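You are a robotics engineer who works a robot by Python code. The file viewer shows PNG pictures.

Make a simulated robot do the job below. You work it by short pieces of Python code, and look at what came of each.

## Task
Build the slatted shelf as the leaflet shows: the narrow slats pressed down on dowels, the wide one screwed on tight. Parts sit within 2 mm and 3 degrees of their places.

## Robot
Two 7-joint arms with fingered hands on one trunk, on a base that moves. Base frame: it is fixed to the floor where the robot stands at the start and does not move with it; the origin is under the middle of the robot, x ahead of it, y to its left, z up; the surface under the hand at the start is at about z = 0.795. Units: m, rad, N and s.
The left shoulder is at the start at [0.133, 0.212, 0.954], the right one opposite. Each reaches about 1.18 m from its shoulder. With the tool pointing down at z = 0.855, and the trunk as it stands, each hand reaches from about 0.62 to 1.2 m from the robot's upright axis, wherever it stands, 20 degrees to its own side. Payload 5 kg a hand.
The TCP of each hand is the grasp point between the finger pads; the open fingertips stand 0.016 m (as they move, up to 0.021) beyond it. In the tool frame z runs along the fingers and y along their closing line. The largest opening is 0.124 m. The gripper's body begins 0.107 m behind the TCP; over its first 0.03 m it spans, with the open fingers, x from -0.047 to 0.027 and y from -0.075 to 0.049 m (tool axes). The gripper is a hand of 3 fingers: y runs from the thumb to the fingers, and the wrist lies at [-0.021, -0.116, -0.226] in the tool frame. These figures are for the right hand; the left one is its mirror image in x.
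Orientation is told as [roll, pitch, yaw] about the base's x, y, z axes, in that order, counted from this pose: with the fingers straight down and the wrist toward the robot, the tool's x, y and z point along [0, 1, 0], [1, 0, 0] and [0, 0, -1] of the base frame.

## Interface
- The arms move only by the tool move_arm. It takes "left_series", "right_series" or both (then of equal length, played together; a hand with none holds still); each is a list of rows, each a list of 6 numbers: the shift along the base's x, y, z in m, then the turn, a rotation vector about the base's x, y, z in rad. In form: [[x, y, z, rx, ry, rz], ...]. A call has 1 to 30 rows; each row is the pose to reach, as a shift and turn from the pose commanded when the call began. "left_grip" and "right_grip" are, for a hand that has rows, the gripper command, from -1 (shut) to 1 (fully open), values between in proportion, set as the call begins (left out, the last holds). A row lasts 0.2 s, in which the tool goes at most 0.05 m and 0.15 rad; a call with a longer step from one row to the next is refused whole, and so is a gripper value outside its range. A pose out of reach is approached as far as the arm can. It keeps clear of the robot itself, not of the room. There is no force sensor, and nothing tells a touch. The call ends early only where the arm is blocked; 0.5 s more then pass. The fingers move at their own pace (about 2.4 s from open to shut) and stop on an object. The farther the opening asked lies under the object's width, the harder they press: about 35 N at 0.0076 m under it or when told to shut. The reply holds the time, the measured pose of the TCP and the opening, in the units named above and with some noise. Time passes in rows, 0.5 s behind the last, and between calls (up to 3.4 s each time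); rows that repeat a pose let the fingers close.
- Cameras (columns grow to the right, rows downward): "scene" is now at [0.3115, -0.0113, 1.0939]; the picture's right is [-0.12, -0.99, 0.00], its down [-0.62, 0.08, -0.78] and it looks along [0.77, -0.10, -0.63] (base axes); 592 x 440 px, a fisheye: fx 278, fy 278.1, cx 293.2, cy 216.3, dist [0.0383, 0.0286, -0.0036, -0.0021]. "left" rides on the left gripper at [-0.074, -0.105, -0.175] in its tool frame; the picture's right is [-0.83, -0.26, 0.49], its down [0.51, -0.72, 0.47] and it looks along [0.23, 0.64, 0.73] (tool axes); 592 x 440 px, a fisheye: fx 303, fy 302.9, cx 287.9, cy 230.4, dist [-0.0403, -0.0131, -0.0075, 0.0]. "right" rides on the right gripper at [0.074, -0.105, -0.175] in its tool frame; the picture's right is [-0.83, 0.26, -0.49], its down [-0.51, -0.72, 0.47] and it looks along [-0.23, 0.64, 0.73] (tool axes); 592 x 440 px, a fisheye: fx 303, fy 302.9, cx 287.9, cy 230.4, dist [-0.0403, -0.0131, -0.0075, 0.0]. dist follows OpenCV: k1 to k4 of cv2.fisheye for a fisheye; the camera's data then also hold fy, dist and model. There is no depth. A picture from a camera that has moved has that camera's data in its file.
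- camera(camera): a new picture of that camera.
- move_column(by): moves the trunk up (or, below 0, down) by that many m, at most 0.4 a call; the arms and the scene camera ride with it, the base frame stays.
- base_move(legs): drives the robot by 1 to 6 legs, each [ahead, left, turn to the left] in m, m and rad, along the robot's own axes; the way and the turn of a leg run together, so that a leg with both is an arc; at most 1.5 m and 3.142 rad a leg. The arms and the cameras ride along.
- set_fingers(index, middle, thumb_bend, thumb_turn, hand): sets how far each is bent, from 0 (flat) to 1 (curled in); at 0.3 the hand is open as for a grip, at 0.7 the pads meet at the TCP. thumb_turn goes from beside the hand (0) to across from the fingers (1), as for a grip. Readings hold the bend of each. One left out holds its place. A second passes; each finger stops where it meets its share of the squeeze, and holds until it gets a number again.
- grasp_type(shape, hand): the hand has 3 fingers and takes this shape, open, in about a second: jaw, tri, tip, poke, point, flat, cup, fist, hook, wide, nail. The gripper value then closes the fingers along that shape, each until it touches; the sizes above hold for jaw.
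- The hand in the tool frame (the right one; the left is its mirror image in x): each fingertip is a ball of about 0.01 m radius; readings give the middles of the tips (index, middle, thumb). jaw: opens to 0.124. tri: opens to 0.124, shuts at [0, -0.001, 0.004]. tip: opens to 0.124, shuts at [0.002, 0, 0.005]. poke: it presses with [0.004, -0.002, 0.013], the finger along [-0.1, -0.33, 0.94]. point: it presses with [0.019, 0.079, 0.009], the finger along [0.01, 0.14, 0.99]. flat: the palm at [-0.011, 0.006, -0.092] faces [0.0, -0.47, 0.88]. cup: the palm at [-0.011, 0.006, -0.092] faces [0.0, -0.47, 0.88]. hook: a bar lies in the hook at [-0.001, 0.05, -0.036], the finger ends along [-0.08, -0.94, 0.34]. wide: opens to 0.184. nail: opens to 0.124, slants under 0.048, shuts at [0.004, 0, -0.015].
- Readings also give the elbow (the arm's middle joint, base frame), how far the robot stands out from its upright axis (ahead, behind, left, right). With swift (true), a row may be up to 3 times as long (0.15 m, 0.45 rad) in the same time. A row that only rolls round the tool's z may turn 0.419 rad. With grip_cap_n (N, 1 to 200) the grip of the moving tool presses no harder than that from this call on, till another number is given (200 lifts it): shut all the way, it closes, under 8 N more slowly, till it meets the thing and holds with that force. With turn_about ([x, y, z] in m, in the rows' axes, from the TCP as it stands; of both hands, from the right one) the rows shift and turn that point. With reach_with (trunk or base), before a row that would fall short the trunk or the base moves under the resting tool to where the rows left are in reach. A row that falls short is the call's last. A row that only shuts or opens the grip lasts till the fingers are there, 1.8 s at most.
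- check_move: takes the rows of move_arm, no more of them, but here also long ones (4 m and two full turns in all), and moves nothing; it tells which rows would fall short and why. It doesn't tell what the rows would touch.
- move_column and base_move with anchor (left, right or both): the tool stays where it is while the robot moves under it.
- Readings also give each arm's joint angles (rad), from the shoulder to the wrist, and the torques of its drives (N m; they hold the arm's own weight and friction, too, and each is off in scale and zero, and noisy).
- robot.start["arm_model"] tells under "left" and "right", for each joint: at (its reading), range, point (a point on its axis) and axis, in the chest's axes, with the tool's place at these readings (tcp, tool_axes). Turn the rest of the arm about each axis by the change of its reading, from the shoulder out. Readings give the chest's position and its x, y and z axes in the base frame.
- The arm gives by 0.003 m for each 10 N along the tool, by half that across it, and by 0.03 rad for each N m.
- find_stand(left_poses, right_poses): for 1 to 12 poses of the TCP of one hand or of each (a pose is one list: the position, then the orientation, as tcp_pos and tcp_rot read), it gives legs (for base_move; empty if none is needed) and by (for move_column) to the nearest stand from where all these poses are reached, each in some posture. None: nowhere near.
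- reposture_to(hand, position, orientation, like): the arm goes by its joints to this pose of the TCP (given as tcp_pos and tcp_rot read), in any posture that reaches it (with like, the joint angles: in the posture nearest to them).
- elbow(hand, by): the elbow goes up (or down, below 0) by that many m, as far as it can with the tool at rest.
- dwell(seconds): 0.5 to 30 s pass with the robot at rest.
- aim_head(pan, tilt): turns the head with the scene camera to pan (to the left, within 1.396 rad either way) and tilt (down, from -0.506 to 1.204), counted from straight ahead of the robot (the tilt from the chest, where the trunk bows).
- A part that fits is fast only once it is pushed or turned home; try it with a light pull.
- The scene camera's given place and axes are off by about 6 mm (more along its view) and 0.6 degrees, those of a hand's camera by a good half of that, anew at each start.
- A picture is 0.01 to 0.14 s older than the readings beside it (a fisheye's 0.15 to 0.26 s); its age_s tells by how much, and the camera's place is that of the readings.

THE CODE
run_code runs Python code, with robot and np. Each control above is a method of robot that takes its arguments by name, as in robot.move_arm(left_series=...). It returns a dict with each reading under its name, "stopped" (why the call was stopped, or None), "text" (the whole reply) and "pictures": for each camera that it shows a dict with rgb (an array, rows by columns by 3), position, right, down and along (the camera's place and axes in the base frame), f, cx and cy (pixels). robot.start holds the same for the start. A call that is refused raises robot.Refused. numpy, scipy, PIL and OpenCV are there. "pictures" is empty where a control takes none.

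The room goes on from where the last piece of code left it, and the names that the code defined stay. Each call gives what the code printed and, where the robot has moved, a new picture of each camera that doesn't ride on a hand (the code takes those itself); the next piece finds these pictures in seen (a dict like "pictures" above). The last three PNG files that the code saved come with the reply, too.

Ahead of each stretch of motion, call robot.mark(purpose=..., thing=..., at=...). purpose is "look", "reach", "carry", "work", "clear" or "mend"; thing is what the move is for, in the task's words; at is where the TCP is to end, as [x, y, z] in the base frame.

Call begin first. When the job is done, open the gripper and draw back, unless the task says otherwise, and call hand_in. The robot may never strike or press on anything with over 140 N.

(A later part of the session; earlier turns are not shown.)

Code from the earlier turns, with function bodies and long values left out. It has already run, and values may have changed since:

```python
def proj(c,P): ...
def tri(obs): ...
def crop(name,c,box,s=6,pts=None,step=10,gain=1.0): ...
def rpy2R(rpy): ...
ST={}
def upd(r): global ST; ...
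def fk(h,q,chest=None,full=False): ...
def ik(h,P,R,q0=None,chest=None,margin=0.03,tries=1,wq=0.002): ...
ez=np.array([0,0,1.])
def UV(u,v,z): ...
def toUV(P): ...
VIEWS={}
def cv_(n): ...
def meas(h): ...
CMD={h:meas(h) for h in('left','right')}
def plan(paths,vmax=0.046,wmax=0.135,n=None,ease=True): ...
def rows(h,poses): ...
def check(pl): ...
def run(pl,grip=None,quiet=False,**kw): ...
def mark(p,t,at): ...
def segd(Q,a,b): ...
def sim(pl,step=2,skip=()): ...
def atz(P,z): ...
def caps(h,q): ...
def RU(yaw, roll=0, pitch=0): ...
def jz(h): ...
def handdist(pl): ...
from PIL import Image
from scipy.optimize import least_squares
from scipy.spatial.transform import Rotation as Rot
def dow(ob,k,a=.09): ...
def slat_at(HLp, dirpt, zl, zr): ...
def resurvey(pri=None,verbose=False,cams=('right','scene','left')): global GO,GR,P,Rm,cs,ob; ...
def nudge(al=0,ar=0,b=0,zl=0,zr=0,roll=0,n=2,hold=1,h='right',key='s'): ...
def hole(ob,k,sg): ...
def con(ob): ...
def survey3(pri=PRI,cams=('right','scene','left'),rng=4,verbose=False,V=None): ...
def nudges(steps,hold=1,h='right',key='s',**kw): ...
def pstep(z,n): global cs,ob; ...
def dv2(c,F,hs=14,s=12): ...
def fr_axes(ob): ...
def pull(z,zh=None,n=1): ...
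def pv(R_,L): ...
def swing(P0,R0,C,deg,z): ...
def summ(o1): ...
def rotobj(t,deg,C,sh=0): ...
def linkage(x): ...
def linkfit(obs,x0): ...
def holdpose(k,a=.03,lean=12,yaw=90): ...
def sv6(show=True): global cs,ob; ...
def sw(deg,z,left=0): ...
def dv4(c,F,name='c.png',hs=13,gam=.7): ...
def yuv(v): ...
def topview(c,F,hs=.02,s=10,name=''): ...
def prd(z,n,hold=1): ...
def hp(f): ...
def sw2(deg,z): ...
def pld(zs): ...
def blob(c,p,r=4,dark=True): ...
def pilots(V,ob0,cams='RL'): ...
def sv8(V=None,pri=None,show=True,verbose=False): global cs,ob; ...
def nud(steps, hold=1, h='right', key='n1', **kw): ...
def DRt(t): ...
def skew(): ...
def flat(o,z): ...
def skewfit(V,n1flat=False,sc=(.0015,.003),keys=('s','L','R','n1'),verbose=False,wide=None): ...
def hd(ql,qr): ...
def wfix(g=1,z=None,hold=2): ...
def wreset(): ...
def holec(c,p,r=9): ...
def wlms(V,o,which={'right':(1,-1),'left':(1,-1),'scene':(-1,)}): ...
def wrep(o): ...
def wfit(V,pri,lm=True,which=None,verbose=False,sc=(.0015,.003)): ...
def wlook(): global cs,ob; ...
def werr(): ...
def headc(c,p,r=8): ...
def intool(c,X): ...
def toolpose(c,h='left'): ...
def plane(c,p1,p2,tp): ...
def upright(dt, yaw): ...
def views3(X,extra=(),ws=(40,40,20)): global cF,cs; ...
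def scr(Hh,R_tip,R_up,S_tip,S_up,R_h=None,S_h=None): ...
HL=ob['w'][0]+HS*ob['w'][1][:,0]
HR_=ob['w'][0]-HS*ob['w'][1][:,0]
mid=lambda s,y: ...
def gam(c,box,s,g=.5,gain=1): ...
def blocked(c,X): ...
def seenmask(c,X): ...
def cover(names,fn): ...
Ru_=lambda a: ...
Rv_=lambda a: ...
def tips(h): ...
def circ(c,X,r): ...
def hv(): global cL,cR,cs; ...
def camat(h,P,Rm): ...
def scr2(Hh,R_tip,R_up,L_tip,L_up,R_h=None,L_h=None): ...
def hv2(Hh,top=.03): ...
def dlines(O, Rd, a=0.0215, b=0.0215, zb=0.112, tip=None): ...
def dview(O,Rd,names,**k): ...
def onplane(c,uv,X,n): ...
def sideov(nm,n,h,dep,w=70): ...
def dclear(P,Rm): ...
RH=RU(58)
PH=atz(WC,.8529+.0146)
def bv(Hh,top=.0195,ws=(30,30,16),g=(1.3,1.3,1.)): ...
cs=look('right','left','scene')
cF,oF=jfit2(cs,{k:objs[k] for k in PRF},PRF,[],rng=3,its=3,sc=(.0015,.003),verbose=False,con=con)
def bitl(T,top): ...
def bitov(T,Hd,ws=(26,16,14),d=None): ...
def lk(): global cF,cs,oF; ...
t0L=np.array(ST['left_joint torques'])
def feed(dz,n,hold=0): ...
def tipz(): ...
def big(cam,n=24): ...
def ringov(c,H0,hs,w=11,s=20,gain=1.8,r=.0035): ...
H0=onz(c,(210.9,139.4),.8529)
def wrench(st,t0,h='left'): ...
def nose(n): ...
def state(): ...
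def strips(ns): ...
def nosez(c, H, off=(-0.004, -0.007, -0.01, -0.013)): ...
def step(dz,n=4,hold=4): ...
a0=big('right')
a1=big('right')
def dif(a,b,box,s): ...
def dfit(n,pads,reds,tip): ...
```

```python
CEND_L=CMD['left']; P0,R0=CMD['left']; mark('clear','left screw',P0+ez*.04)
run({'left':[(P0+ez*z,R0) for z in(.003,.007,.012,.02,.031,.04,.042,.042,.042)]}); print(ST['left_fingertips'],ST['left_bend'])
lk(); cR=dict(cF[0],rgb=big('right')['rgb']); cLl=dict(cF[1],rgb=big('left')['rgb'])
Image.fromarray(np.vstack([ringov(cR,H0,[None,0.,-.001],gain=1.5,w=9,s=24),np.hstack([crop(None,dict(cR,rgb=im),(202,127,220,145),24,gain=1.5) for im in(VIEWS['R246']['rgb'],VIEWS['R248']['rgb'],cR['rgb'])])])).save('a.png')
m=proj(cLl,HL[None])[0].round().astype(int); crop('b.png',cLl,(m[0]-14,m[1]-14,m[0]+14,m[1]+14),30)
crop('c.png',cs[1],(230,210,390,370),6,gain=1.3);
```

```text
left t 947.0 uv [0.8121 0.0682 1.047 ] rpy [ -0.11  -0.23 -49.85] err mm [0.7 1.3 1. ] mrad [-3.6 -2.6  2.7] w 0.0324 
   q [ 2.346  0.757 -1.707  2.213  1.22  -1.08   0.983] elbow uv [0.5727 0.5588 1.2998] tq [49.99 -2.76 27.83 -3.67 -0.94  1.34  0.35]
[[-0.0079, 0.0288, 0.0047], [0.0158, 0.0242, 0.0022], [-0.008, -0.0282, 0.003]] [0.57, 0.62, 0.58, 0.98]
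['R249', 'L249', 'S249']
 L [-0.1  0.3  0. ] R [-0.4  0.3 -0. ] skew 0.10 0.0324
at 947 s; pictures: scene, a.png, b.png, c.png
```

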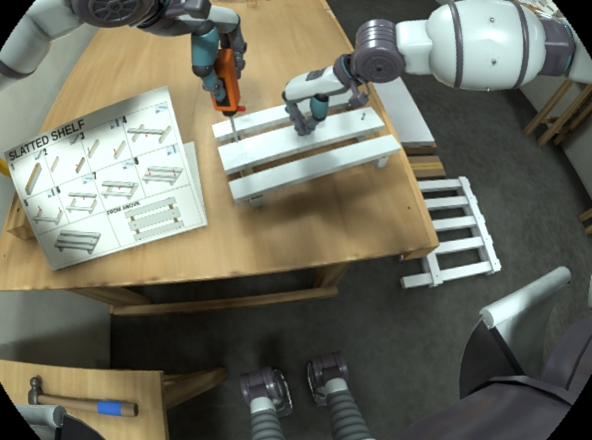

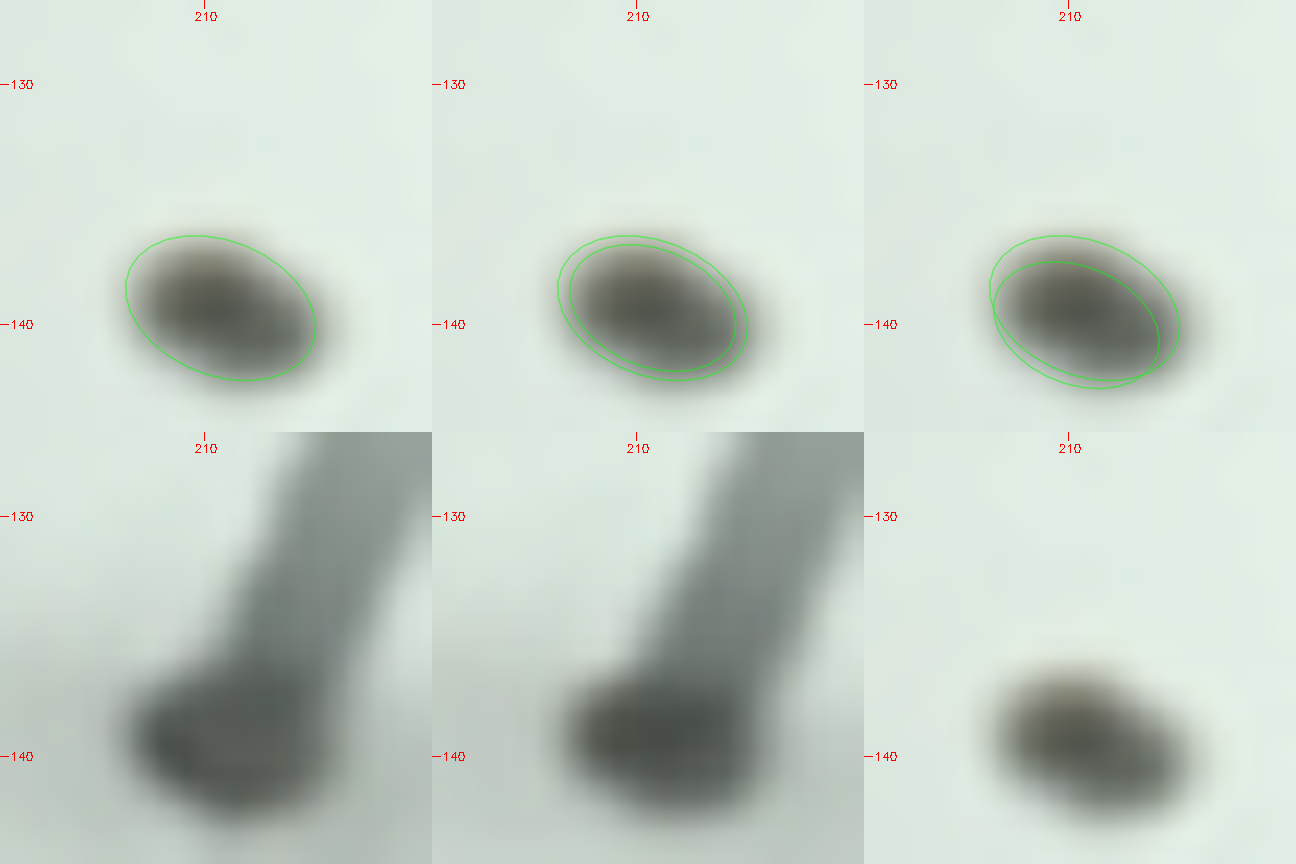

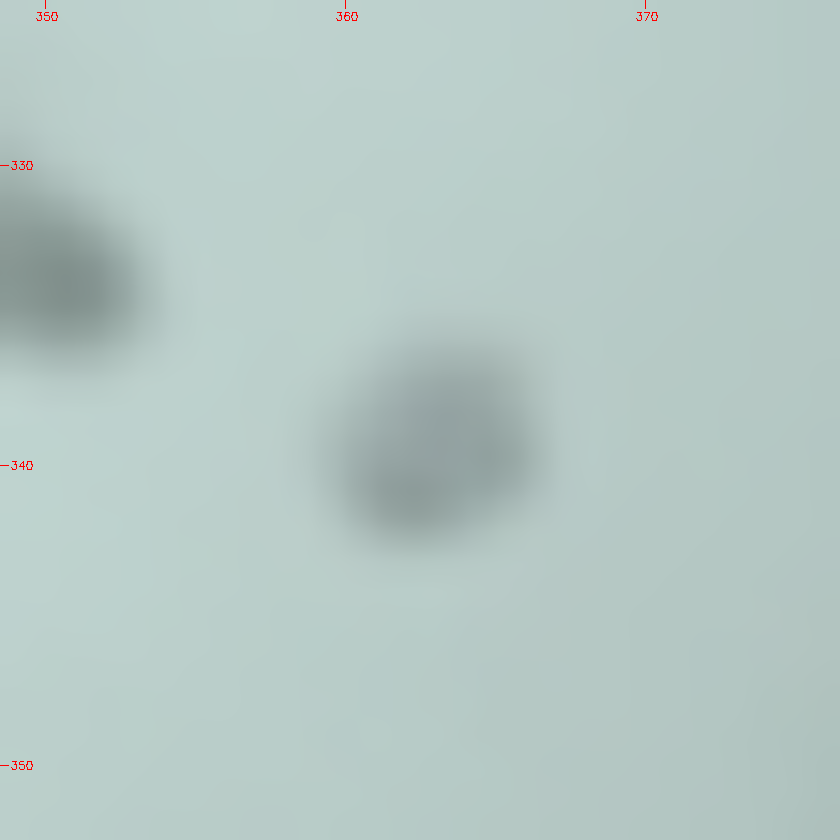

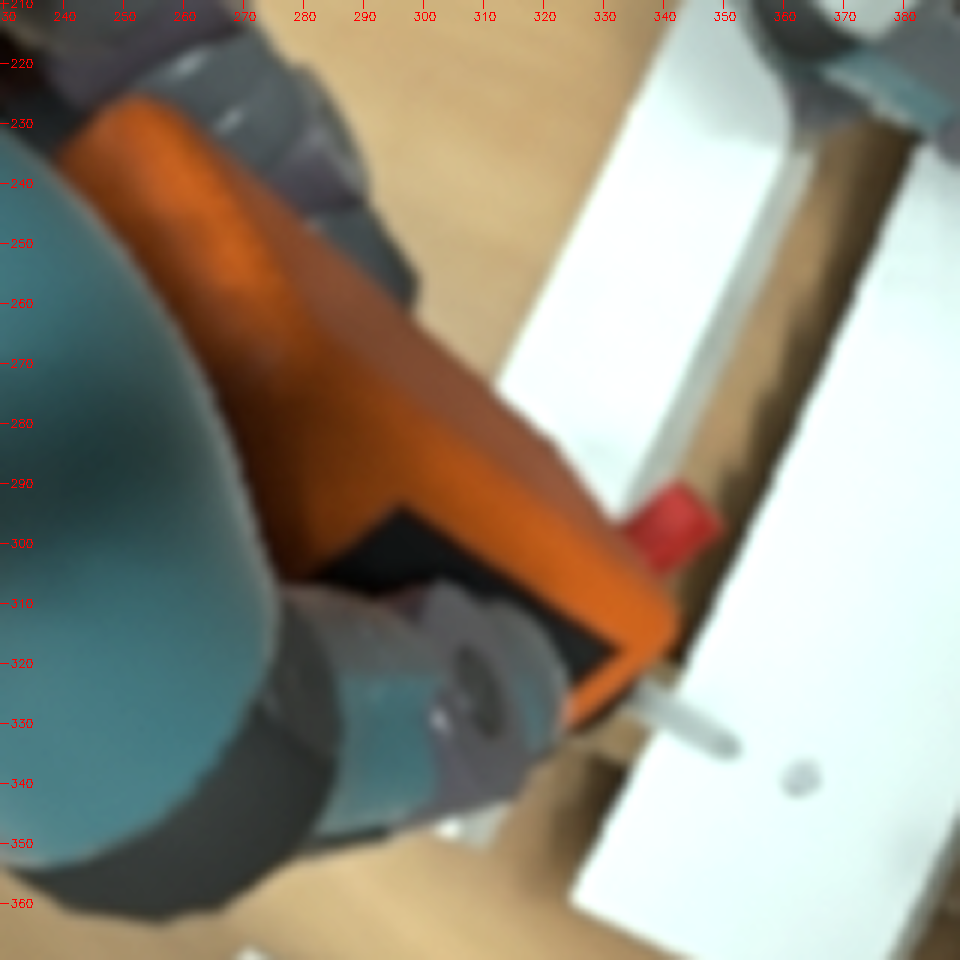

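```python
x=dfit('L249',[(296.6,293.8),(332.6,317.8)],[(343.3,289.8),(350,297.2)],(352.3,334.8))
P,Rm=meas('left'); Qd=Rm@Rot.from_rotvec(x[3:]).as_matrix(); Otop=P+Rm@x[:3]
print('driver top',toUV(Otop),'pad normal yaw',np.rad2deg(np.arctan2(*toUV(Qd[:,1])[[1,0]])),'axis',toUV(Qd[:,2]))
bitov(Otop+Qd[:,2]*.2195,HL,ws=(40,20,20))
for nm,H,dz in(('L',HL,-.003),('R',HR_,.02),('R',HR_,-.003)):
  for psi in(-13,-28):
    for ro in(60,70,80):
        Pg_=H+ez*(.2195+dz-.086); Rg_=RU(psi,ro); q,e=ik('right',Pg_,Rg_); Pp,Rr,pts,_=fk('right',q,full=True)
        ql,_=ik('left',H+ez*(.166+dz),RU(psi))
        print(nm,psi,ro,np.round(q,2),'e%.1f'%(e*1e3),'elbow',np.round(toUV(pts[3]),2),'wrist',np.round(toUV(pts[5]),2),hd(ql,q))
```

```text
L249 top [ -0.9   0.1 -51.6] rot deg [ -0.9   0.6 -13.2] res 2.2 tips in driver [[-13.9, 25.4, 56.6], [10.3, 26.4, 54.4], [-0.9, -30.1, 54.1]]
driver top [0.8117 0.0675 1.0986] pad normal yaw -14.604942660750831 axis [ 0.0205  0.0006 -0.9998]
L -13 60 [ 1.53  0.98 -1.35  2.44  0.16 -1.01  2.43] e0.1 elbow [ 0.6  -0.55  1.06] wrist [ 0.65 -0.11  1.08] -32 fing/fing
L -13 70 [ 2.28  0.87 -2.29  2.42  2.81  0.99  0.16] e0.1 elbow [ 0.67 -0.51  1.25] wrist [ 0.65 -0.12  1.04] -29 fing/fing
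L -13 80 [ 2.05  0.94 -2.13  2.38  2.58  0.96  0.26] e0.1 elbow [ 0.65 -0.53  1.18] wrist [ 0.65 -0.13  1.  ] -28 fing/fing
L -28 60 [ 1.55  0.85 -1.42  2.48  0.03 -1.41  2.61] e2.3 elbow [ 0.64 -0.5   1.04] wrist [ 0.61 -0.06  1.08] -32 fing/fing
L -28 70 [ 1.6   0.88 -1.64  2.47  2.83  1.32 -0.24] e16.9 elbow [ 0.63 -0.52  1.05] wrist [ 0.6  -0.08  1.02] -23 fing/fing
L -28 80 [ 1.89  0.84 -1.99  2.44  2.7   1.36  0.12] e0.1 elbow [ 0.68 -0.5   1.13] wrist [ 0.6  -0.08  1.  ] -28 fing/fing
R -13 60 [ 2.44  1.59 -2.19  2.21  0.91 -0.24  1.77] e0.2 elbow [ 0.39 -0.68  1.2 ] wrist [ 0.72 -0.41  1.1 ] -32 fing/fing
R -13 70 [ 2.06  1.59 -1.91  2.17  2.69  0.07  0.05] e0.6 elbow [ 0.39 -0.68  1.2 ] wrist [ 0.72 -0.42  1.06] -29 fing/fing
R -13 80 [ 2.28  1.57 -2.21  2.14  1.51  0.24  1.29] e0.1 elbow [ 0.39 -0.68  1.19] wrist [ 0.72 -0.43  1.02] -28 fing/fing
R -28 60 [ 2.41  1.59 -2.18  2.34  0.26 -0.55  2.51] e0.1 elbow [ 0.39 -0.68  1.2 ] wrist [ 0.68 -0.36  1.1 ] -32 fing/fing
R -28 70 [ 0.61  1.61 -0.51  2.32  2.83  0.47 -0.02] e1.4 elbow [ 0.39 -0.68  1.22] wrist [ 0.68 -0.37  1.06] -29 fing/fing
R -28 80 [ 2.26  1.57 -2.23  2.28  2.41  0.5   0.41] e0.1 elbow [ 0.39 -0.68  1.19] wrist [ 0.68 -0.38  1.02] -28 fing/fing
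R -13 60 [ 2.38  1.58 -2.19  2.19  0.72 -0.2   1.94] e0.2 elbow [ 0.39 -0.68  1.2 ] wrist [ 0.72 -0.41  1.08] -32 fing/fing
R -13 70 [ 2.29  1.57 -2.19  2.15  2.21  0.09  0.51] e0.2 elbow [ 0.39 -0.68  1.19] wrist [ 0.72 -0.42  1.04] -29 fing/fing
R -13 80 [ 2.24  1.54 -2.23  2.11  1.5   0.29  1.28] e0.1 elbow [ 0.41 -0.67  1.19] wrist [ 0.72 -0.43  1.  ] -28 fing/fing
R -28 60 [ 2.32  1.57 -2.16  2.33  0.14 -0.54  2.61] e0.2 elbow [ 0.4  -0.68  1.2 ] wrist [ 0.68 -0.36  1.08] -32 fing/fing
R -28 70 [ 2.28  1.57 -2.21  2.3   2.8   0.47 -0.03] e0.1 elbow [ 0.39 -0.68  1.19] wrist [ 0.68 -0.37  1.04] -29 fing/fing
R -28 80 [ 2.23  1.54 -2.26  2.26  2.31  0.54  0.49] e0.0 elbow [ 0.4  -0.67  1.19] wrist [ 0.68 -0.38  1.  ] -28 fing/fing
at 947 s; pictures: a.png, b.png, c.png
```

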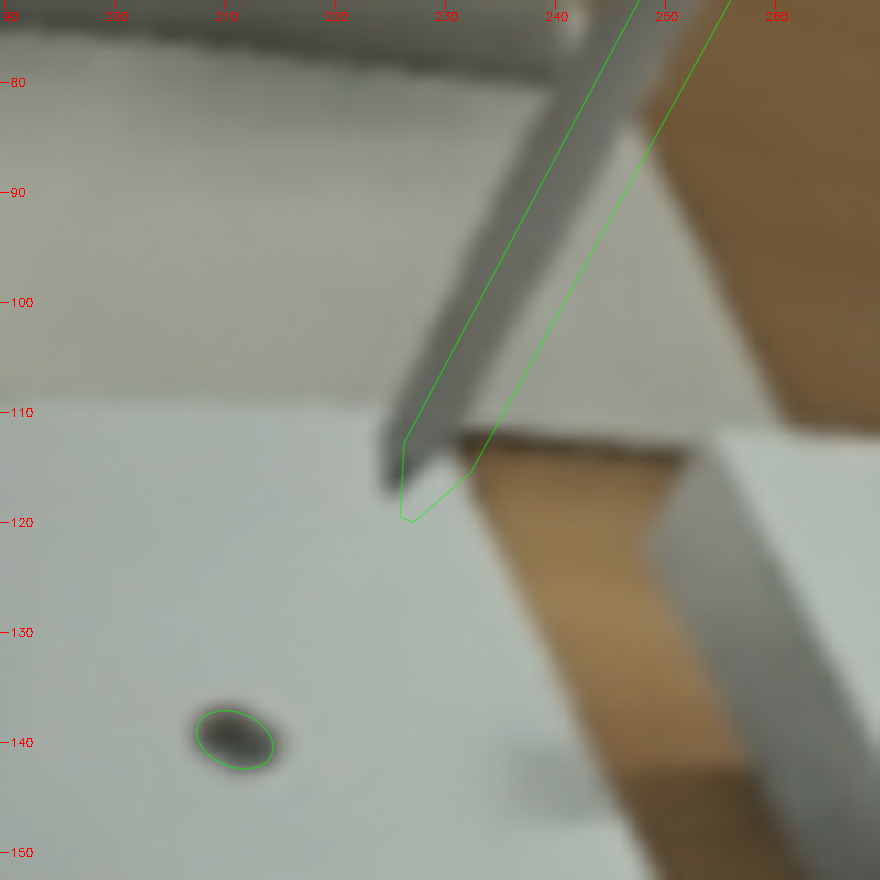

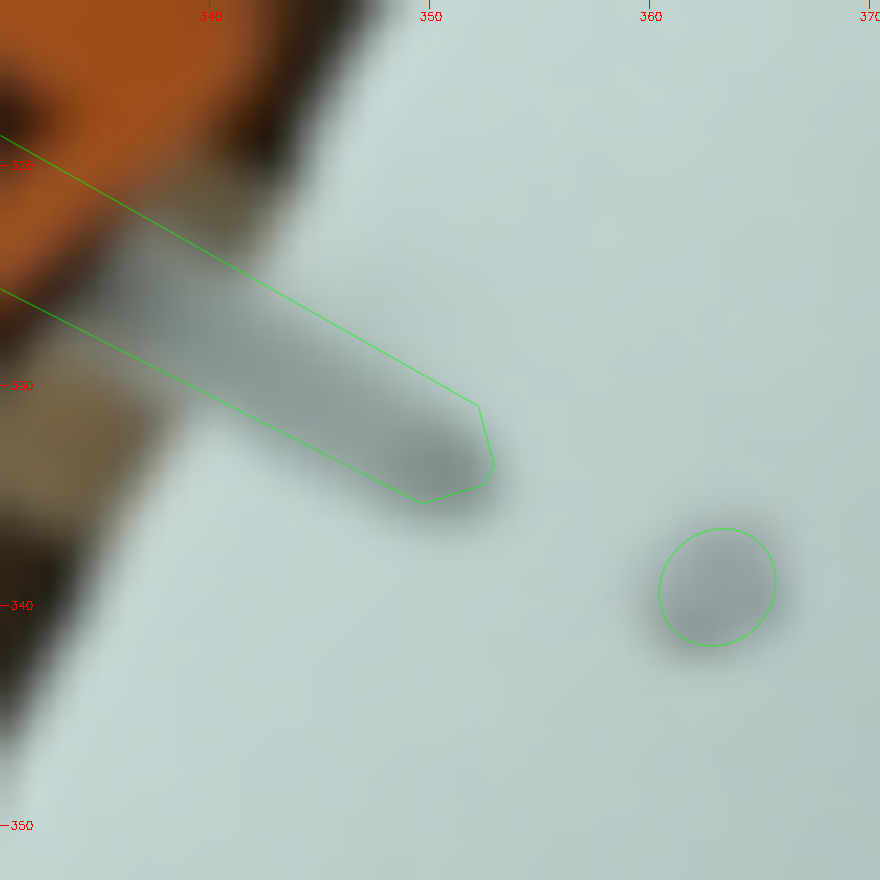

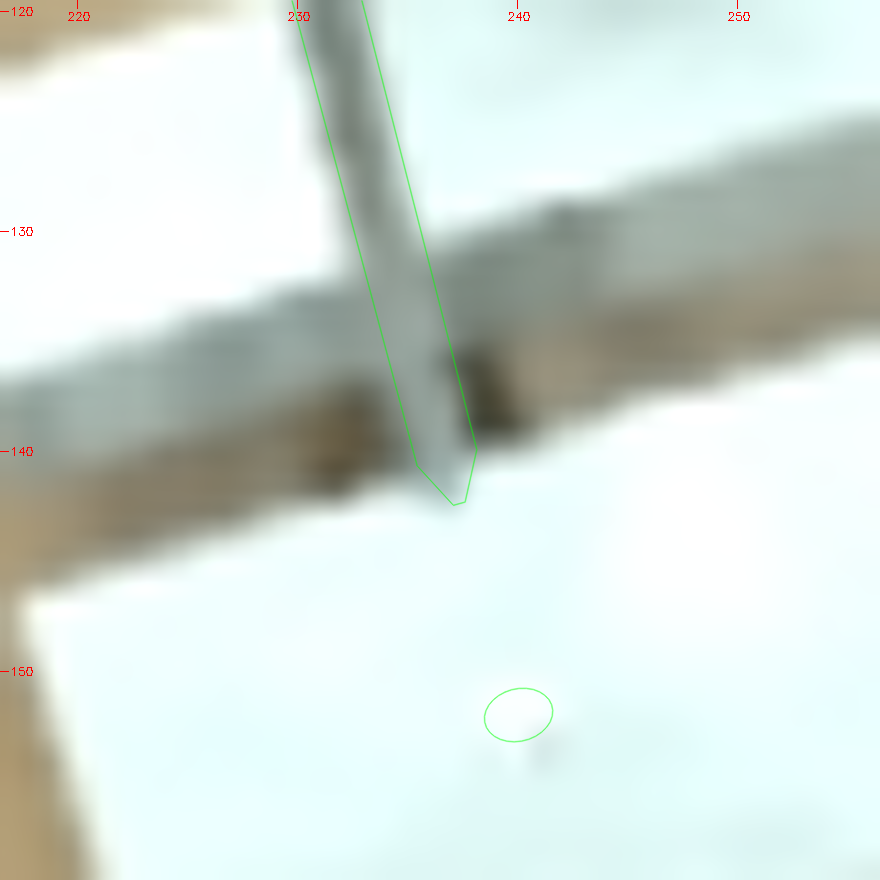

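```python
T,res=tri([(cF[0],np.array([225.1,117.3])),(cF[1],np.array([352.2,335.2]))]); P,Rm=meas('left'); BT=(T-P)@Rm; print('tip',toUV(T-HL)*1e3,res,BT)
def hd2(ql,qr):
    A=caps('left',ql); B=caps('right',qr)
    L=sorted((segd(np.linspace(a,b,12),c,d)-r1-r2,k1,k2) for k1,(a,b,r1) in A.items() for k2,(c,d,r2) in B.items() if not(k1 in('fing','thumb') and k2 in('fing','thumb')))
    return ['%.0f %s/%s'%(d*1e3,a,b) for d,a,b in L[:2]]
def quiet_walk(h,wps,q,start):
    sv=CMD[h]; CMD[h]=start; p=plan({h:wps},vmax=.02,wmax=.08,ease=False)[h]; CMD[h]=sv; mx=0; em=0; m6=9
    for P_,R_ in p:
        q1,e=ik(h,P_,R_,q,margin=.02,wq=.001); mx=max(mx,np.abs(q1-q).max()); em=max(em,e); q=q1; m6=min(m6,abs(q[5]))
    return q,mx,em,m6
for psi in(5,18,30,42):
  for ro in(70,80):
    qr=np.array(ST['right_joint angles']); ql=np.array(ST['left_joint angles']); sr,sl=CMD['right'],CMD['left']
    for nm,H,dz in(('L',HL,-.003),('R',HR_,.02)):
        gr=(H+ez*(.2195+dz-.088),RU(psi,ro)); gl=(H+ez*(.166+dz),RU(psi))
        qr,mx,em,m6=quiet_walk('right',[gr],qr,sr); ql,mxl,eml,_=quiet_walk('left',[gl],ql,sl); sr,sl=gr,gl
        print(nm,psi,ro,np.round(qr,2),'dq %.2f e%.1f m6 %.2f'%(mx,em*1e3,m6),'| L',np.round(ql,2),'e%.1f'%(eml*1e3),hd2(ql,qr))
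```

```text
tip [ 4.4447  3.134  27.787 ] [array([ 0.5, -0. ]), array([0.3, 0.2])] [0.0023 0.0013 0.1663]
L 5 70 [ 1.31  1.04 -1.14  2.29  0.42 -0.43  2.11] dq 0.14 e0.0 m6 0.28 | L [ 2.33  0.62 -1.75  2.25  1.05 -1.45  1.66] e0.0 ['50 thumb/hand', '55 fing/hand']
R 5 70 [ 2.69  1.48 -2.54  1.98  0.06  0.37  2.65] dq 0.25 e0.0 m6 0.01 | L [ 2.31 -0.04 -1.67  1.65  1.14 -1.51  1.7 ] e0.0 ['50 thumb/hand', '55 fing/hand']
L 5 80 [ 0.98  0.94 -0.82  2.25  0.55 -0.33  1.9 ] dq 0.15 e0.0 m6 0.14 | L [ 2.33  0.62 -1.75  2.25  1.05 -1.45  1.66] e0.0 ['56 thumb/hand', '60 fing/hand']
R 5 80 [ 1.64  1.5  -1.52  1.93  0.25  0.46  2.51] dq 0.11 e0.0 m6 0.01 | L [ 2.31 -0.04 -1.67  1.65  1.14 -1.51  1.7 ] e0.0 ['56 thumb/hand', '60 fing/hand']
L 18 70 [ 2.15  1.02 -2.07  2.17  2.05  0.14  0.68] dq 0.06 e0.0 m6 0.01 | L [ 2.33  0.55 -1.75  2.23  1.09 -1.6   1.88] e0.0 ['50 thumb/hand', '55 fing/hand']
R 18 70 [ 1.33  1.42 -1.06  1.82  2.78 -0.68 -0.18] dq 0.20 e0.0 m6 0.04 | L [ 2.31 -0.1  -1.67  1.59  1.18 -1.64  1.88] e0.0 ['50 thumb/hand', '55 fing/hand']
L 18 80 [ 1.5   1.06 -1.38  2.12  2.49 -0.05  0.13] dq 0.08 e0.0 m6 0.05 | L [ 2.33  0.55 -1.75  2.23  1.09 -1.6   1.88] e0.0 ['56 thumb/hand', '60 fing/hand']
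R 18 80 [ 0.94  1.33 -0.64  1.78  2.84 -0.75 -0.18] dq 0.07 e0.0 m6 0.10 | L [ 2.31 -0.1  -1.67  1.59  1.18 -1.64  1.88] e0.0 ['56 thumb/hand', '60 fing/hand']
L 30 70 [ 1.8   1.03 -1.61  2.04  2.51 -0.27  0.09] dq 0.09 e0.0 m6 0.27 | L [ 2.34  0.5  -1.75  2.19  1.15 -1.72  2.07] e0.0 ['50 thumb/hand', '55 fing/hand']
R 30 70 [ 1.65  1.34 -1.36  1.68  2.83 -0.93 -0.27] dq 0.04 e0.0 m6 0.31 | L [ 2.31 -0.15 -1.68  1.52  1.23 -1.75  2.03] e0.0 ['50 thumb/hand', '55 fing/hand']
L 30 80 [ 1.58  1.02 -1.42  1.99  2.79 -0.33 -0.16] dq 0.11 e0.0 m6 0.33 | L [ 2.34  0.5  -1.75  2.19  1.15 -1.72  2.07] e0.0 ['56 thumb/hand', '60 fing/hand']
R 30 80 [ 1.25  1.27 -0.93  1.63  2.84 -1.   -0.2 ] dq 0.04 e0.0 m6 0.37 | L [ 2.31 -0.15 -1.68  1.52  1.23 -1.75  2.03] e0.0 ['56 thumb/hand', '60 fing/hand']
L 42 70 [ 1.82  0.96 -1.6   1.9   2.68 -0.54 -0.11] dq 0.13 e0.0 m6 0.52 | L [ 2.33  0.44 -1.74  2.14  1.23 -1.82  2.26] e0.0 ['50 thumb/hand', '55 fing/hand']
R 42 70 [ 1.79  1.24 -1.5   1.54  2.84 -1.16 -0.33] dq 0.04 e0.0 m6 0.57 | L [ 2.31 -0.2  -1.68  1.44  1.29 -1.84  2.19] e0.0 ['50 thumb/hand', '55 fing/hand']
L 42 80 [ 1.67  0.95 -1.48  1.86  2.84 -0.6  -0.21] dq 0.14 e0.0 m6 0.52 | L [ 2.33  0.44 -1.74  2.14  1.23 -1.82  2.26] e0.0 ['56 thumb/hand', '60 fing/hand']
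R 42 80 [ 1.47  1.19 -1.14  1.49  2.84 -1.24 -0.23] dq 0.04 e0.0 m6 0.64 | L [ 2.31 -0.2  -1.68  1.44  1.29 -1.84  2.19] e0.0 ['56 thumb/hand', '60 fing/hand']
at 947 s; pictures: none, as the robot has not moved
```

```python
LD=.2195
for psi in(15,25,35):
  for ro in(50,60):
    qr=np.array(ST['right_joint angles']); sr=CMD['right']; W=[]
    for nm,H,dz in(('L',HL,-.002),('R',HR_,.025),('R',HR_,-.002)):
        Rg_=RU(psi,ro); gr=(H+ez*(LD+dz-.092)-Rg_[:,2]*.004,Rg_)
        w=[(PH+ez*.03,RH),(gr[0]-Rg_[:,2]*.06,Rg_),gr] if not W else [gr]; W+=w
        qr,mx,em,m6=quiet_walk('right',w,qr,sr); sr=gr
        ql,_=ik('left',H+ez*(.166+dz),RU(psi-13))
        print(nm,psi,ro,np.round(qr,2),'dq %.2f e%.1f m6 %.2f'%(mx,em*1e3,m6),hd2(ql,qr))
    print('   ',robot.check_move(right_series=rows('right',W))['text'][:300])
```

```text
L 15 50 [ 2.04  1.04 -1.77  2.26  0.79 -0.47  1.82] dq 0.16 e0.0 m6 0.39 ['20 cam/cam', '36 fing/hand']
R 15 50 [ 2.18  1.47 -1.83  1.95  2.29 -0.57  0.17] dq 0.16 e0.0 m6 0.30 ['20 cam/cam', '36 fing/hand']
R 15 50 [ 2.14  1.46 -1.85  1.94  2.32 -0.53  0.11] dq 0.03 e0.0 m6 0.53 ['20 cam/cam', '36 fing/hand']
    every row is in reach
right fingertips at the last pose, as now bent (base frame): [[0.735, -0.542, 0.985], [0.732, -0.56, 0.968], [0.726, -0.551, 0.978]]
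L 15 60 [ 1.83  1.08 -1.61  2.23  0.78 -0.33  1.81] dq 0.24 e0.0 m6 0.20 ['45 fing/hand', '53 cam/cam']
R 15 60 [ 1.82  1.47 -1.52  1.9   2.58 -0.58 -0.04] dq 0.39 e0.0 m6 0.12 ['45 fing/hand', '53 cam/cam']
R 15 60 [ 1.78  1.46 -1.53  1.89  2.63 -0.55 -0.12] dq 0.04 e0.0 m6 0.55 ['45 fing/hand', '53 cam/cam']
    every row is in reach
right fingertips at the last pose, as now bent (base frame): [[0.735, -0.543, 0.986], [0.732, -0.558, 0.966], [0.726, -0.551, 0.978]]
L 25 50 [ 2.24  0.99 -2.    2.17  1.26 -0.25  1.35] dq 0.19 e0.0 m6 0.23 ['20 cam/cam', '36 fing/hand']
R 25 50 [ 2.06  1.41 -1.69  1.85  2.44 -0.74 -0.05] dq 0.18 e0.0 m6 0.23 ['20 cam/cam', '36 fing/hand']
R 25 50 [ 2.02  1.41 -1.71  1.84  2.46 -0.71 -0.11] dq 0.03 e0.0 m6 0.71 ['20 cam/cam', '36 fing/hand']
    every row is in reach
right fingertips at the last pose, as now bent (base frame): [[0.734, -0.542, 0.985], [0.734, -0.559, 0.968], [0.726, -0.551, 0.978]]
L 25 60 [ 2.26  0.99 -2.11  2.13  2.18 -0.04  0.49] dq 0.10 e0.0 m6 0.04 ['45 fing/hand', '53 cam/cam']
R 25 60 [ 1.93  1.4  -1.63  1.79  2.68 -0.77 -0.19] dq 0.08 e0.0 m6 0.11 ['45 fing/hand', '53 cam/cam']
R 25 60 [ 1.89  1.39 -1.64  1.77  2.71 -0.75 -0.25] dq 0.03 e0.0 m6 0.75 ['45 fing/hand', '53 cam/cam']
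    every row is in reach
right fingertips at the last pose, as now bent (base frame): [[0.734, -0.543, 0.986], [0.734, -0.558, 0.966], [0.726, -0.551, 0.978]]
L 35 50 [ 2.25  0.96 -2.01  2.07  2.1  -0.28  0.44] dq 0.12 e0.0 m6 0.28 ['20 cam/cam', '36 fing/hand']
R 35 50 [ 2.09  1.34 -1.73  1.74  2.55 -0.91 -0.22] dq 0.06 e0.0 m6 0.33 ['20 cam/cam', '36 fing/hand']
R 35 50 [ 2.05  1.33 -1.74  1.73  2.56 -0.88 -0.27] dq 0.03 e0.0 m6 0.88 ['20 cam/cam', '36 fing/hand']
    every row is in reach
right fingertips at the last pose, as now bent (base frame): [[0.732, -0.541, 0.985], [0.735, -0.559, 0.968], [0.727, -0.552, 0.978]]
L 35 60 [ 2.05  1.   -1.84  2.02  2.44 -0.32  0.12] dq 0.13 e0.0 m6 0.32 ['45 fing/hand', '53 cam/cam']
R 35 60 [ 1.95  1.32 -1.64  1.67  2.72 -0.96 -0.28] dq 0.04 e0.0 m6 0.36 ['45 fing/hand', '53 cam/cam']
R 35 60 [ 1.92  1.31 -1.65  1.66  2.74 -0.95 -0.34] dq 0.03 e0.0 m6 0.95 ['45 fing/hand', '53 cam/cam']
    every row is in reach
right fingertips at the last pose, as now bent (base frame): [[0.733, -0.542, 0.986], [0.735, -0.557, 0.966], [0.727, -0.552, 0.978]]
at 947 s; pictures: scene
```

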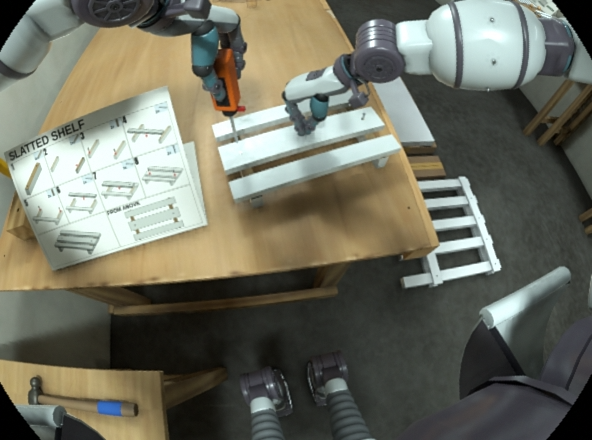

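```python
DTl=BT-np.array([-.0009,.0001,-.054]); DTl/=np.linalg.norm(DTl)
RS2=upright(DTl,21.6); Pn=HL+UV(-.0003,.0004,.002)-RS2@BT
pl=plan({'left':[(Pn+ez*.012,upright(DTl,12)),(Pn,RS2)]},wmax=.14); handdist(pl); sim(pl,3,skip=('orange',))
mark('work','left screw (bit set on again, to finish it with both hands)',Pn)
pl['left']+=[pl['left'][-1]]*2; run(pl)
lk(); P,Rm=meas('left'); print(toUV(P+Rm@BT-HL)*1e3); bitov(P+Rm@BT,HL)
```

```text
['70 fing/fing', '72 fing/fing', '74 fing/fing', '76 fing/fing', '79 fing/fing', '81 fing/fing', '81 fing/fing', '81 fing/fing']
left ['108 fing/le', '92 fing/le', '85 fing/le'] 
  q [ 2.3468  0.5459 -1.7477  2.2207  1.1204 -1.6177  1.9393] elbow [0.6367 0.4812 1.3138]
left t 949.1 uv [0.8085 0.067  1.0216] rpy [-1.03  0.11 -0.34] err mm [-1.2  0.8  0.4] mrad [-1.8 -4.5  1. ] w 0.0317 
   q [ 2.344  0.55  -1.742  2.222  1.117 -1.62   1.937] elbow uv [0.6382 0.4828 1.3088] tq [53.81 -1.61 25.79 -4.19 -1.65 -0.55  0.35]
['R250', 'L250', 'S250']
 L [-0.2  0.1  0. ] R [-0.2  0.1 -0. ] skew 0.22 0.0317
[-0.7209  0.8954  2.3674]
at 949 s; pictures: scene, a.png, b.png, c.png
```

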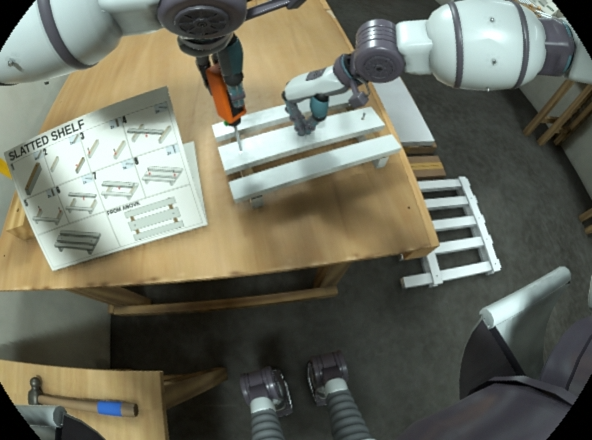

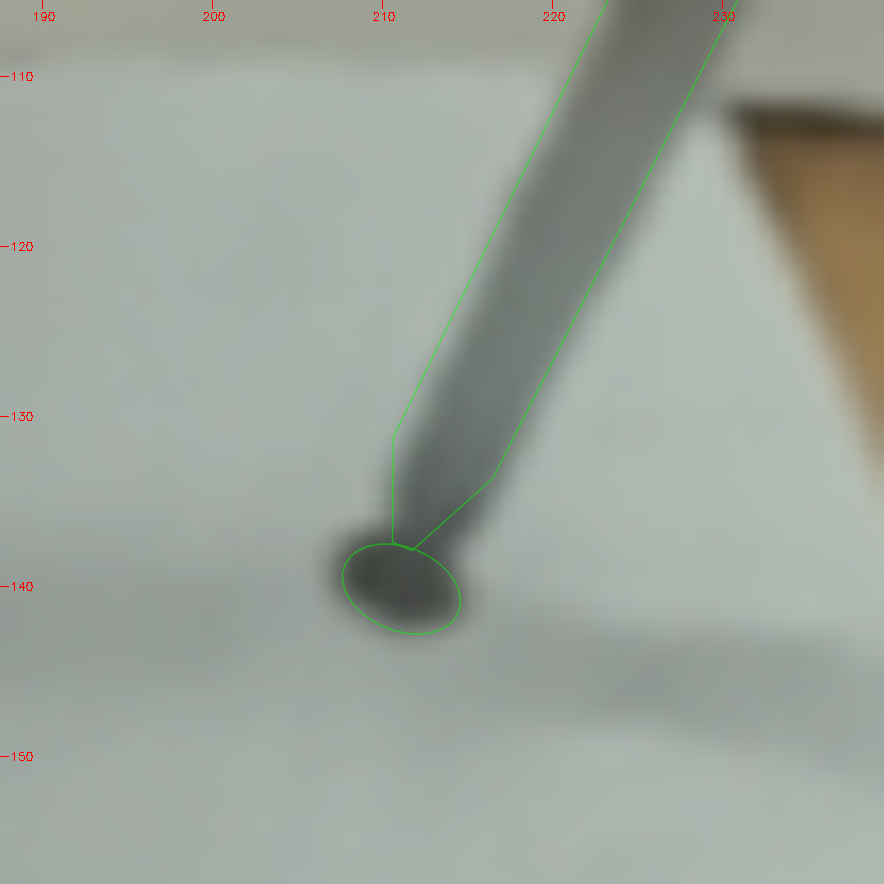

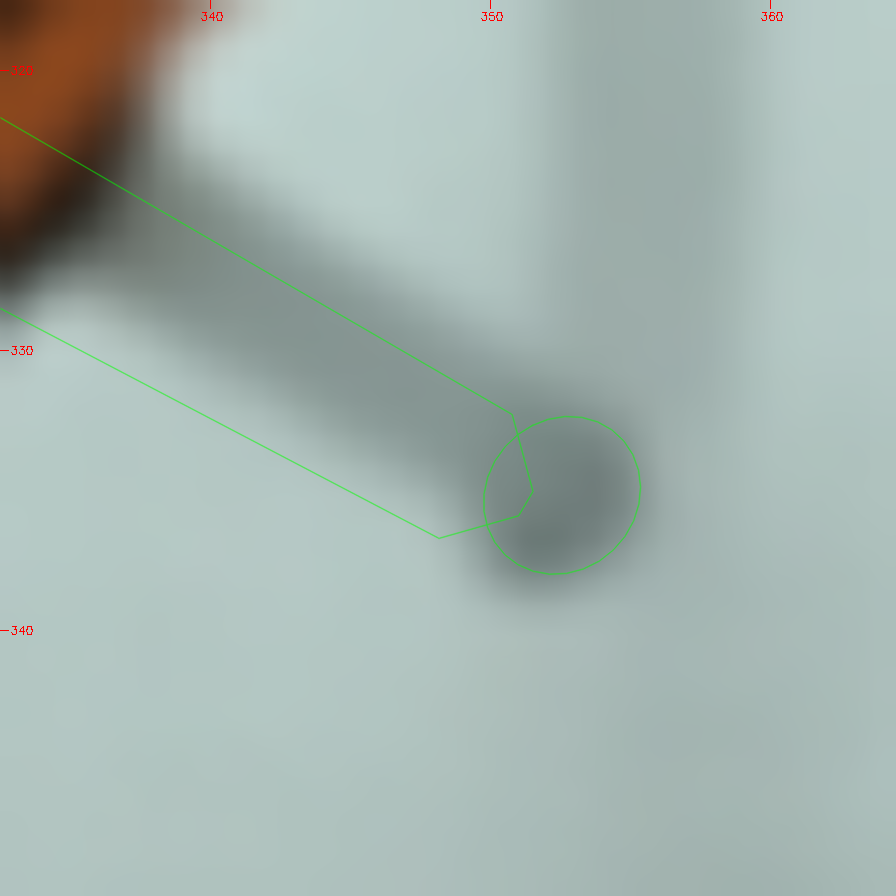

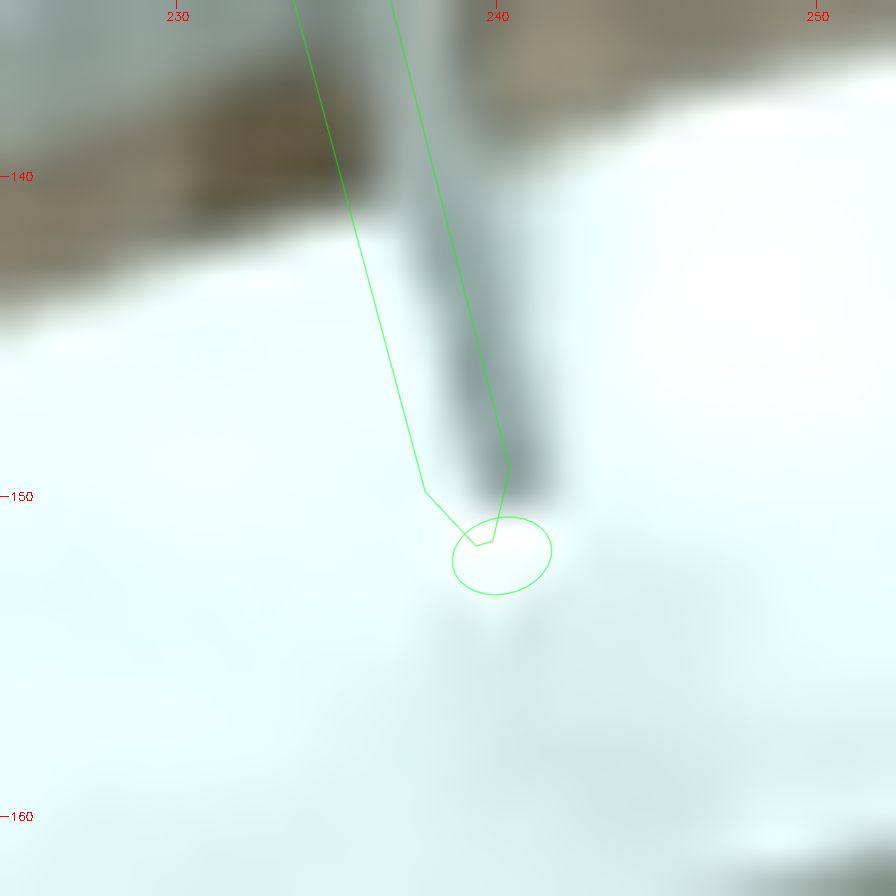

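```python
T,res=tri([(cF[0],np.array([211.8,138.3])),(cF[1],np.array([352.3,334.6])),(cF[2],np.array([241.0,151.5]))]); print(toUV(T-HL)*1e3,res)
Hc,res=tri([(cF[0],np.array([210.9,139.7])),(cF[1],np.array([352.6,335.4])),(cF[2],np.array([240.1,152.0]))]); print(toUV(Hc-HL)*1e3,res)
P,Rm=meas('left'); BT=(T-P)@Rm; print(BT)
```

```text
[-0.5538 -1.2332  2.986 ] [array([-0.1,  0.5]), array([0.5, 0.5]), array([-0.5, -0.4])]
[-0.3648  0.0939  0.2087] [array([-0.1,  0.1]), array([-0.2,  0.1]), array([ 0. , -0.1])]
[0.0003 0.0007 0.1657]
at 949 s; pictures: none, as the robot has not moved
```

```python
t0L=np.array(ST['left_joint torques']); P0,R0=CMD['left']; s_=UV(.0004,.0016,0); zA=meas('left')[0][2]
run({'left':[(P0+s_-ez*z,R0) for z in(.001,.003,.005,.007,.007)]}); print(wrench(ST,t0L),(meas('left')[0][2]-zA)*1e3)
lk(); P,Rm=meas('left'); print(toUV(P+Rm@BT-HL)*1e3); bitov(P+Rm@BT,HL)
```

```text
left t 950.2 uv [0.8105 0.0676 1.0177] rpy [-1.03  0.   -0.52] err mm [ 0.5 -0.2  3.5] mrad [-1.1 -6.4 -2. ] w 0.0317 
   q [ 2.335  0.552 -1.745  2.224  1.105 -1.618  1.937] elbow uv [0.6378 0.4855 1.3072] tq [47.54 -1.87 21.77 -3.12 -0.67 -0.17  0.18]
(array([-0.7,  0.3, 10.7]), np.float64(0.11)) -3.9000000000000146
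['R251', 'L251', 'S251']
 L [-0.2  0.1  0. ] R [-0.3  0.2 -0. ] skew 0.18 0.0317
[ 1.7695 -0.5146 -0.913 ]
at 951 s; pictures: scene, a.png, b.png, c.png
```

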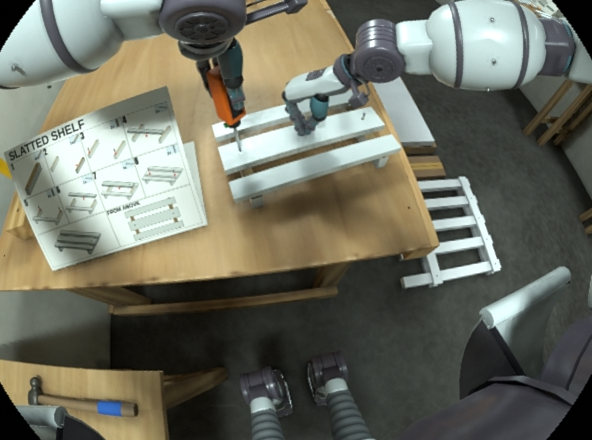

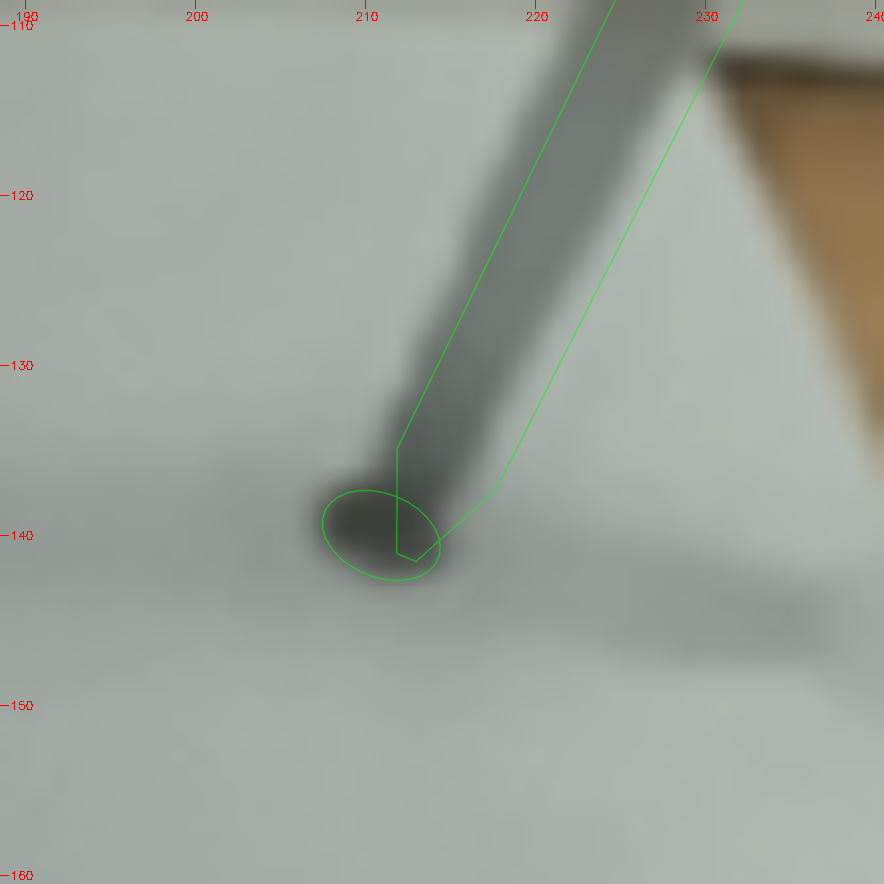

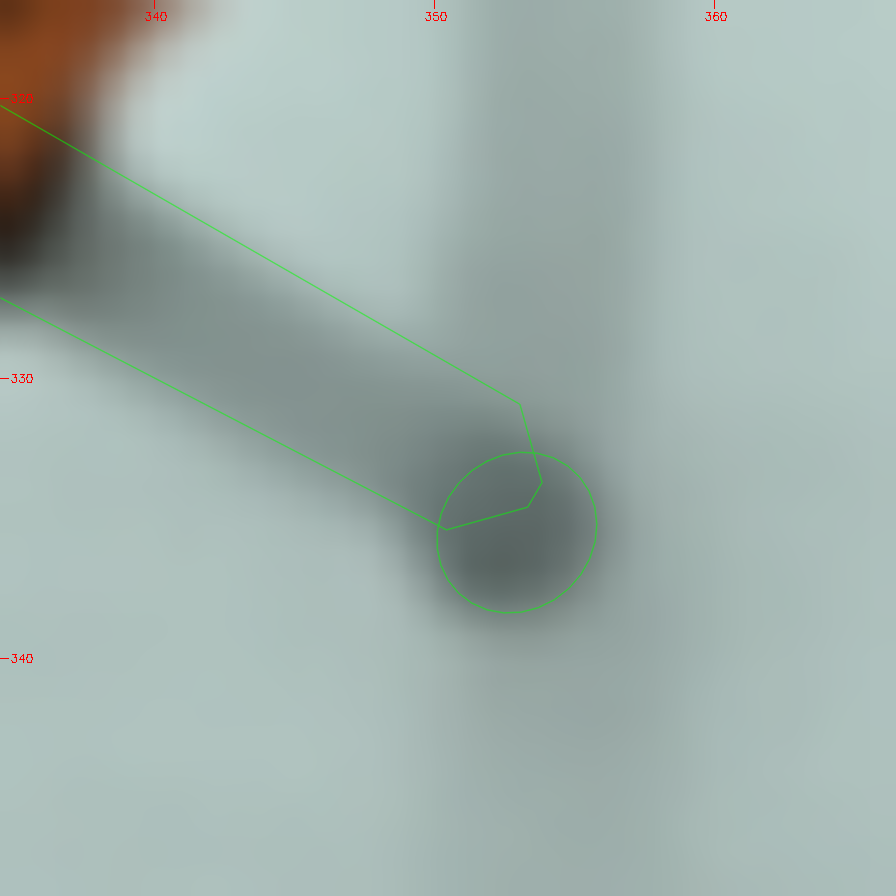

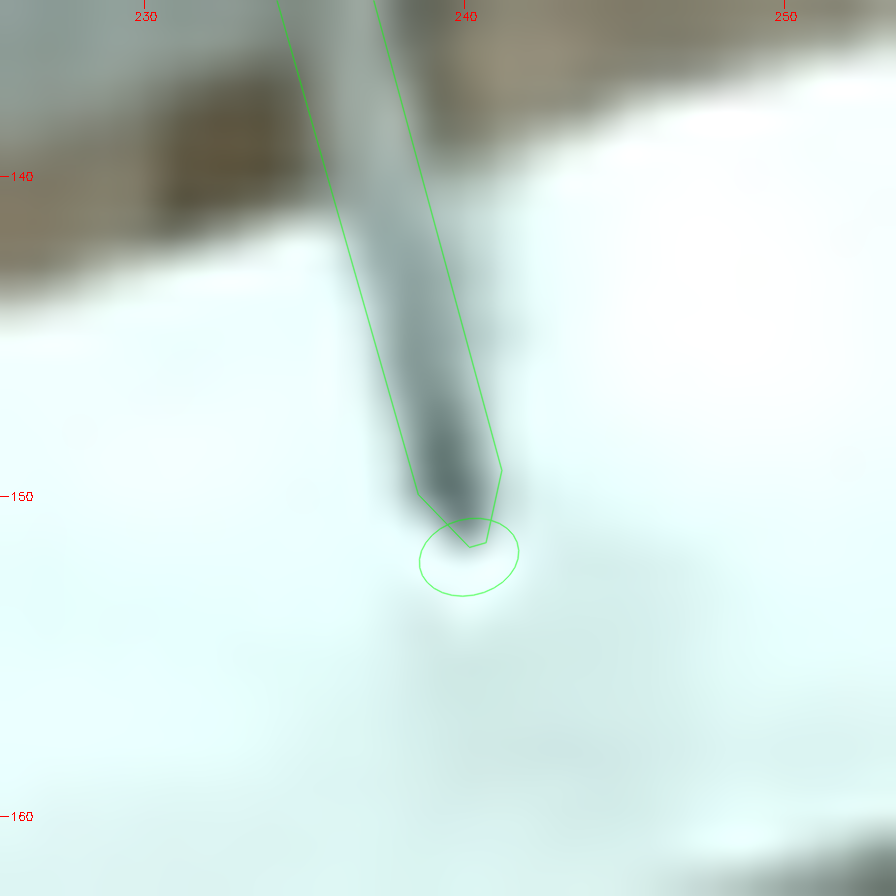

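```python
RG=RU(35,60); AX=HL+UV(-.0003,.0001,0); ZT=.8529-.001+LD
PG=atz(AX,ZT-.091)-RG[:,2]*.005
P0,R0=CMD['right']; mark('reach','electric screwdriver (second hold)',PG)
run({'right':[(atz(P0,z),R0) for z in(.866,.874,.888,.902)]},quiet=True)
r=upd(robot.grasp_type(shape='tip',hand='right')); print(r['stopped'],ST['right_fingertips'])
pl=plan({'right':[(UV(.852,-.055,.97),RU(44,36)),(PG-RG[:,2]*.075,RG),(PG-RG[:,2]*.05,RG)]},wmax=.14); print(len(pl['right'])); ql,qr=handdist(pl); sim(pl,3)
check(pl)
```

```text
None [[0.001, 0.068, 0.0044], [-0.0131, -0.0054, -0.0556], [0.0002, -0.0666, 0.0038]]
11
['80 fing/fing', '86 fing/fing', '88 fing/fing', '84 fing/fing', '75 fing/fing', '64 fing/fing', '49 fing/fing', '32 fing/fing', '13 fing/fing', '-7 fing/fing', '-18 fing/fing']
right ['210 fing/le', '191 fing/le', '144 fing/le', '114 fing/le'] 
  q [ 2.0343  1.0512 -1.747   1.9758  2.4622 -0.4452  0.1121] elbow [ 0.6175 -0.5681  1.19  ]
every row is in reach
right fingertips at the last pose, as now bent (base frame): [[0.854, -0.27, 1.007], [0.795, -0.344, 1.025], [0.718, -0.302, 1.006]]
at 953 s; pictures: scene
```

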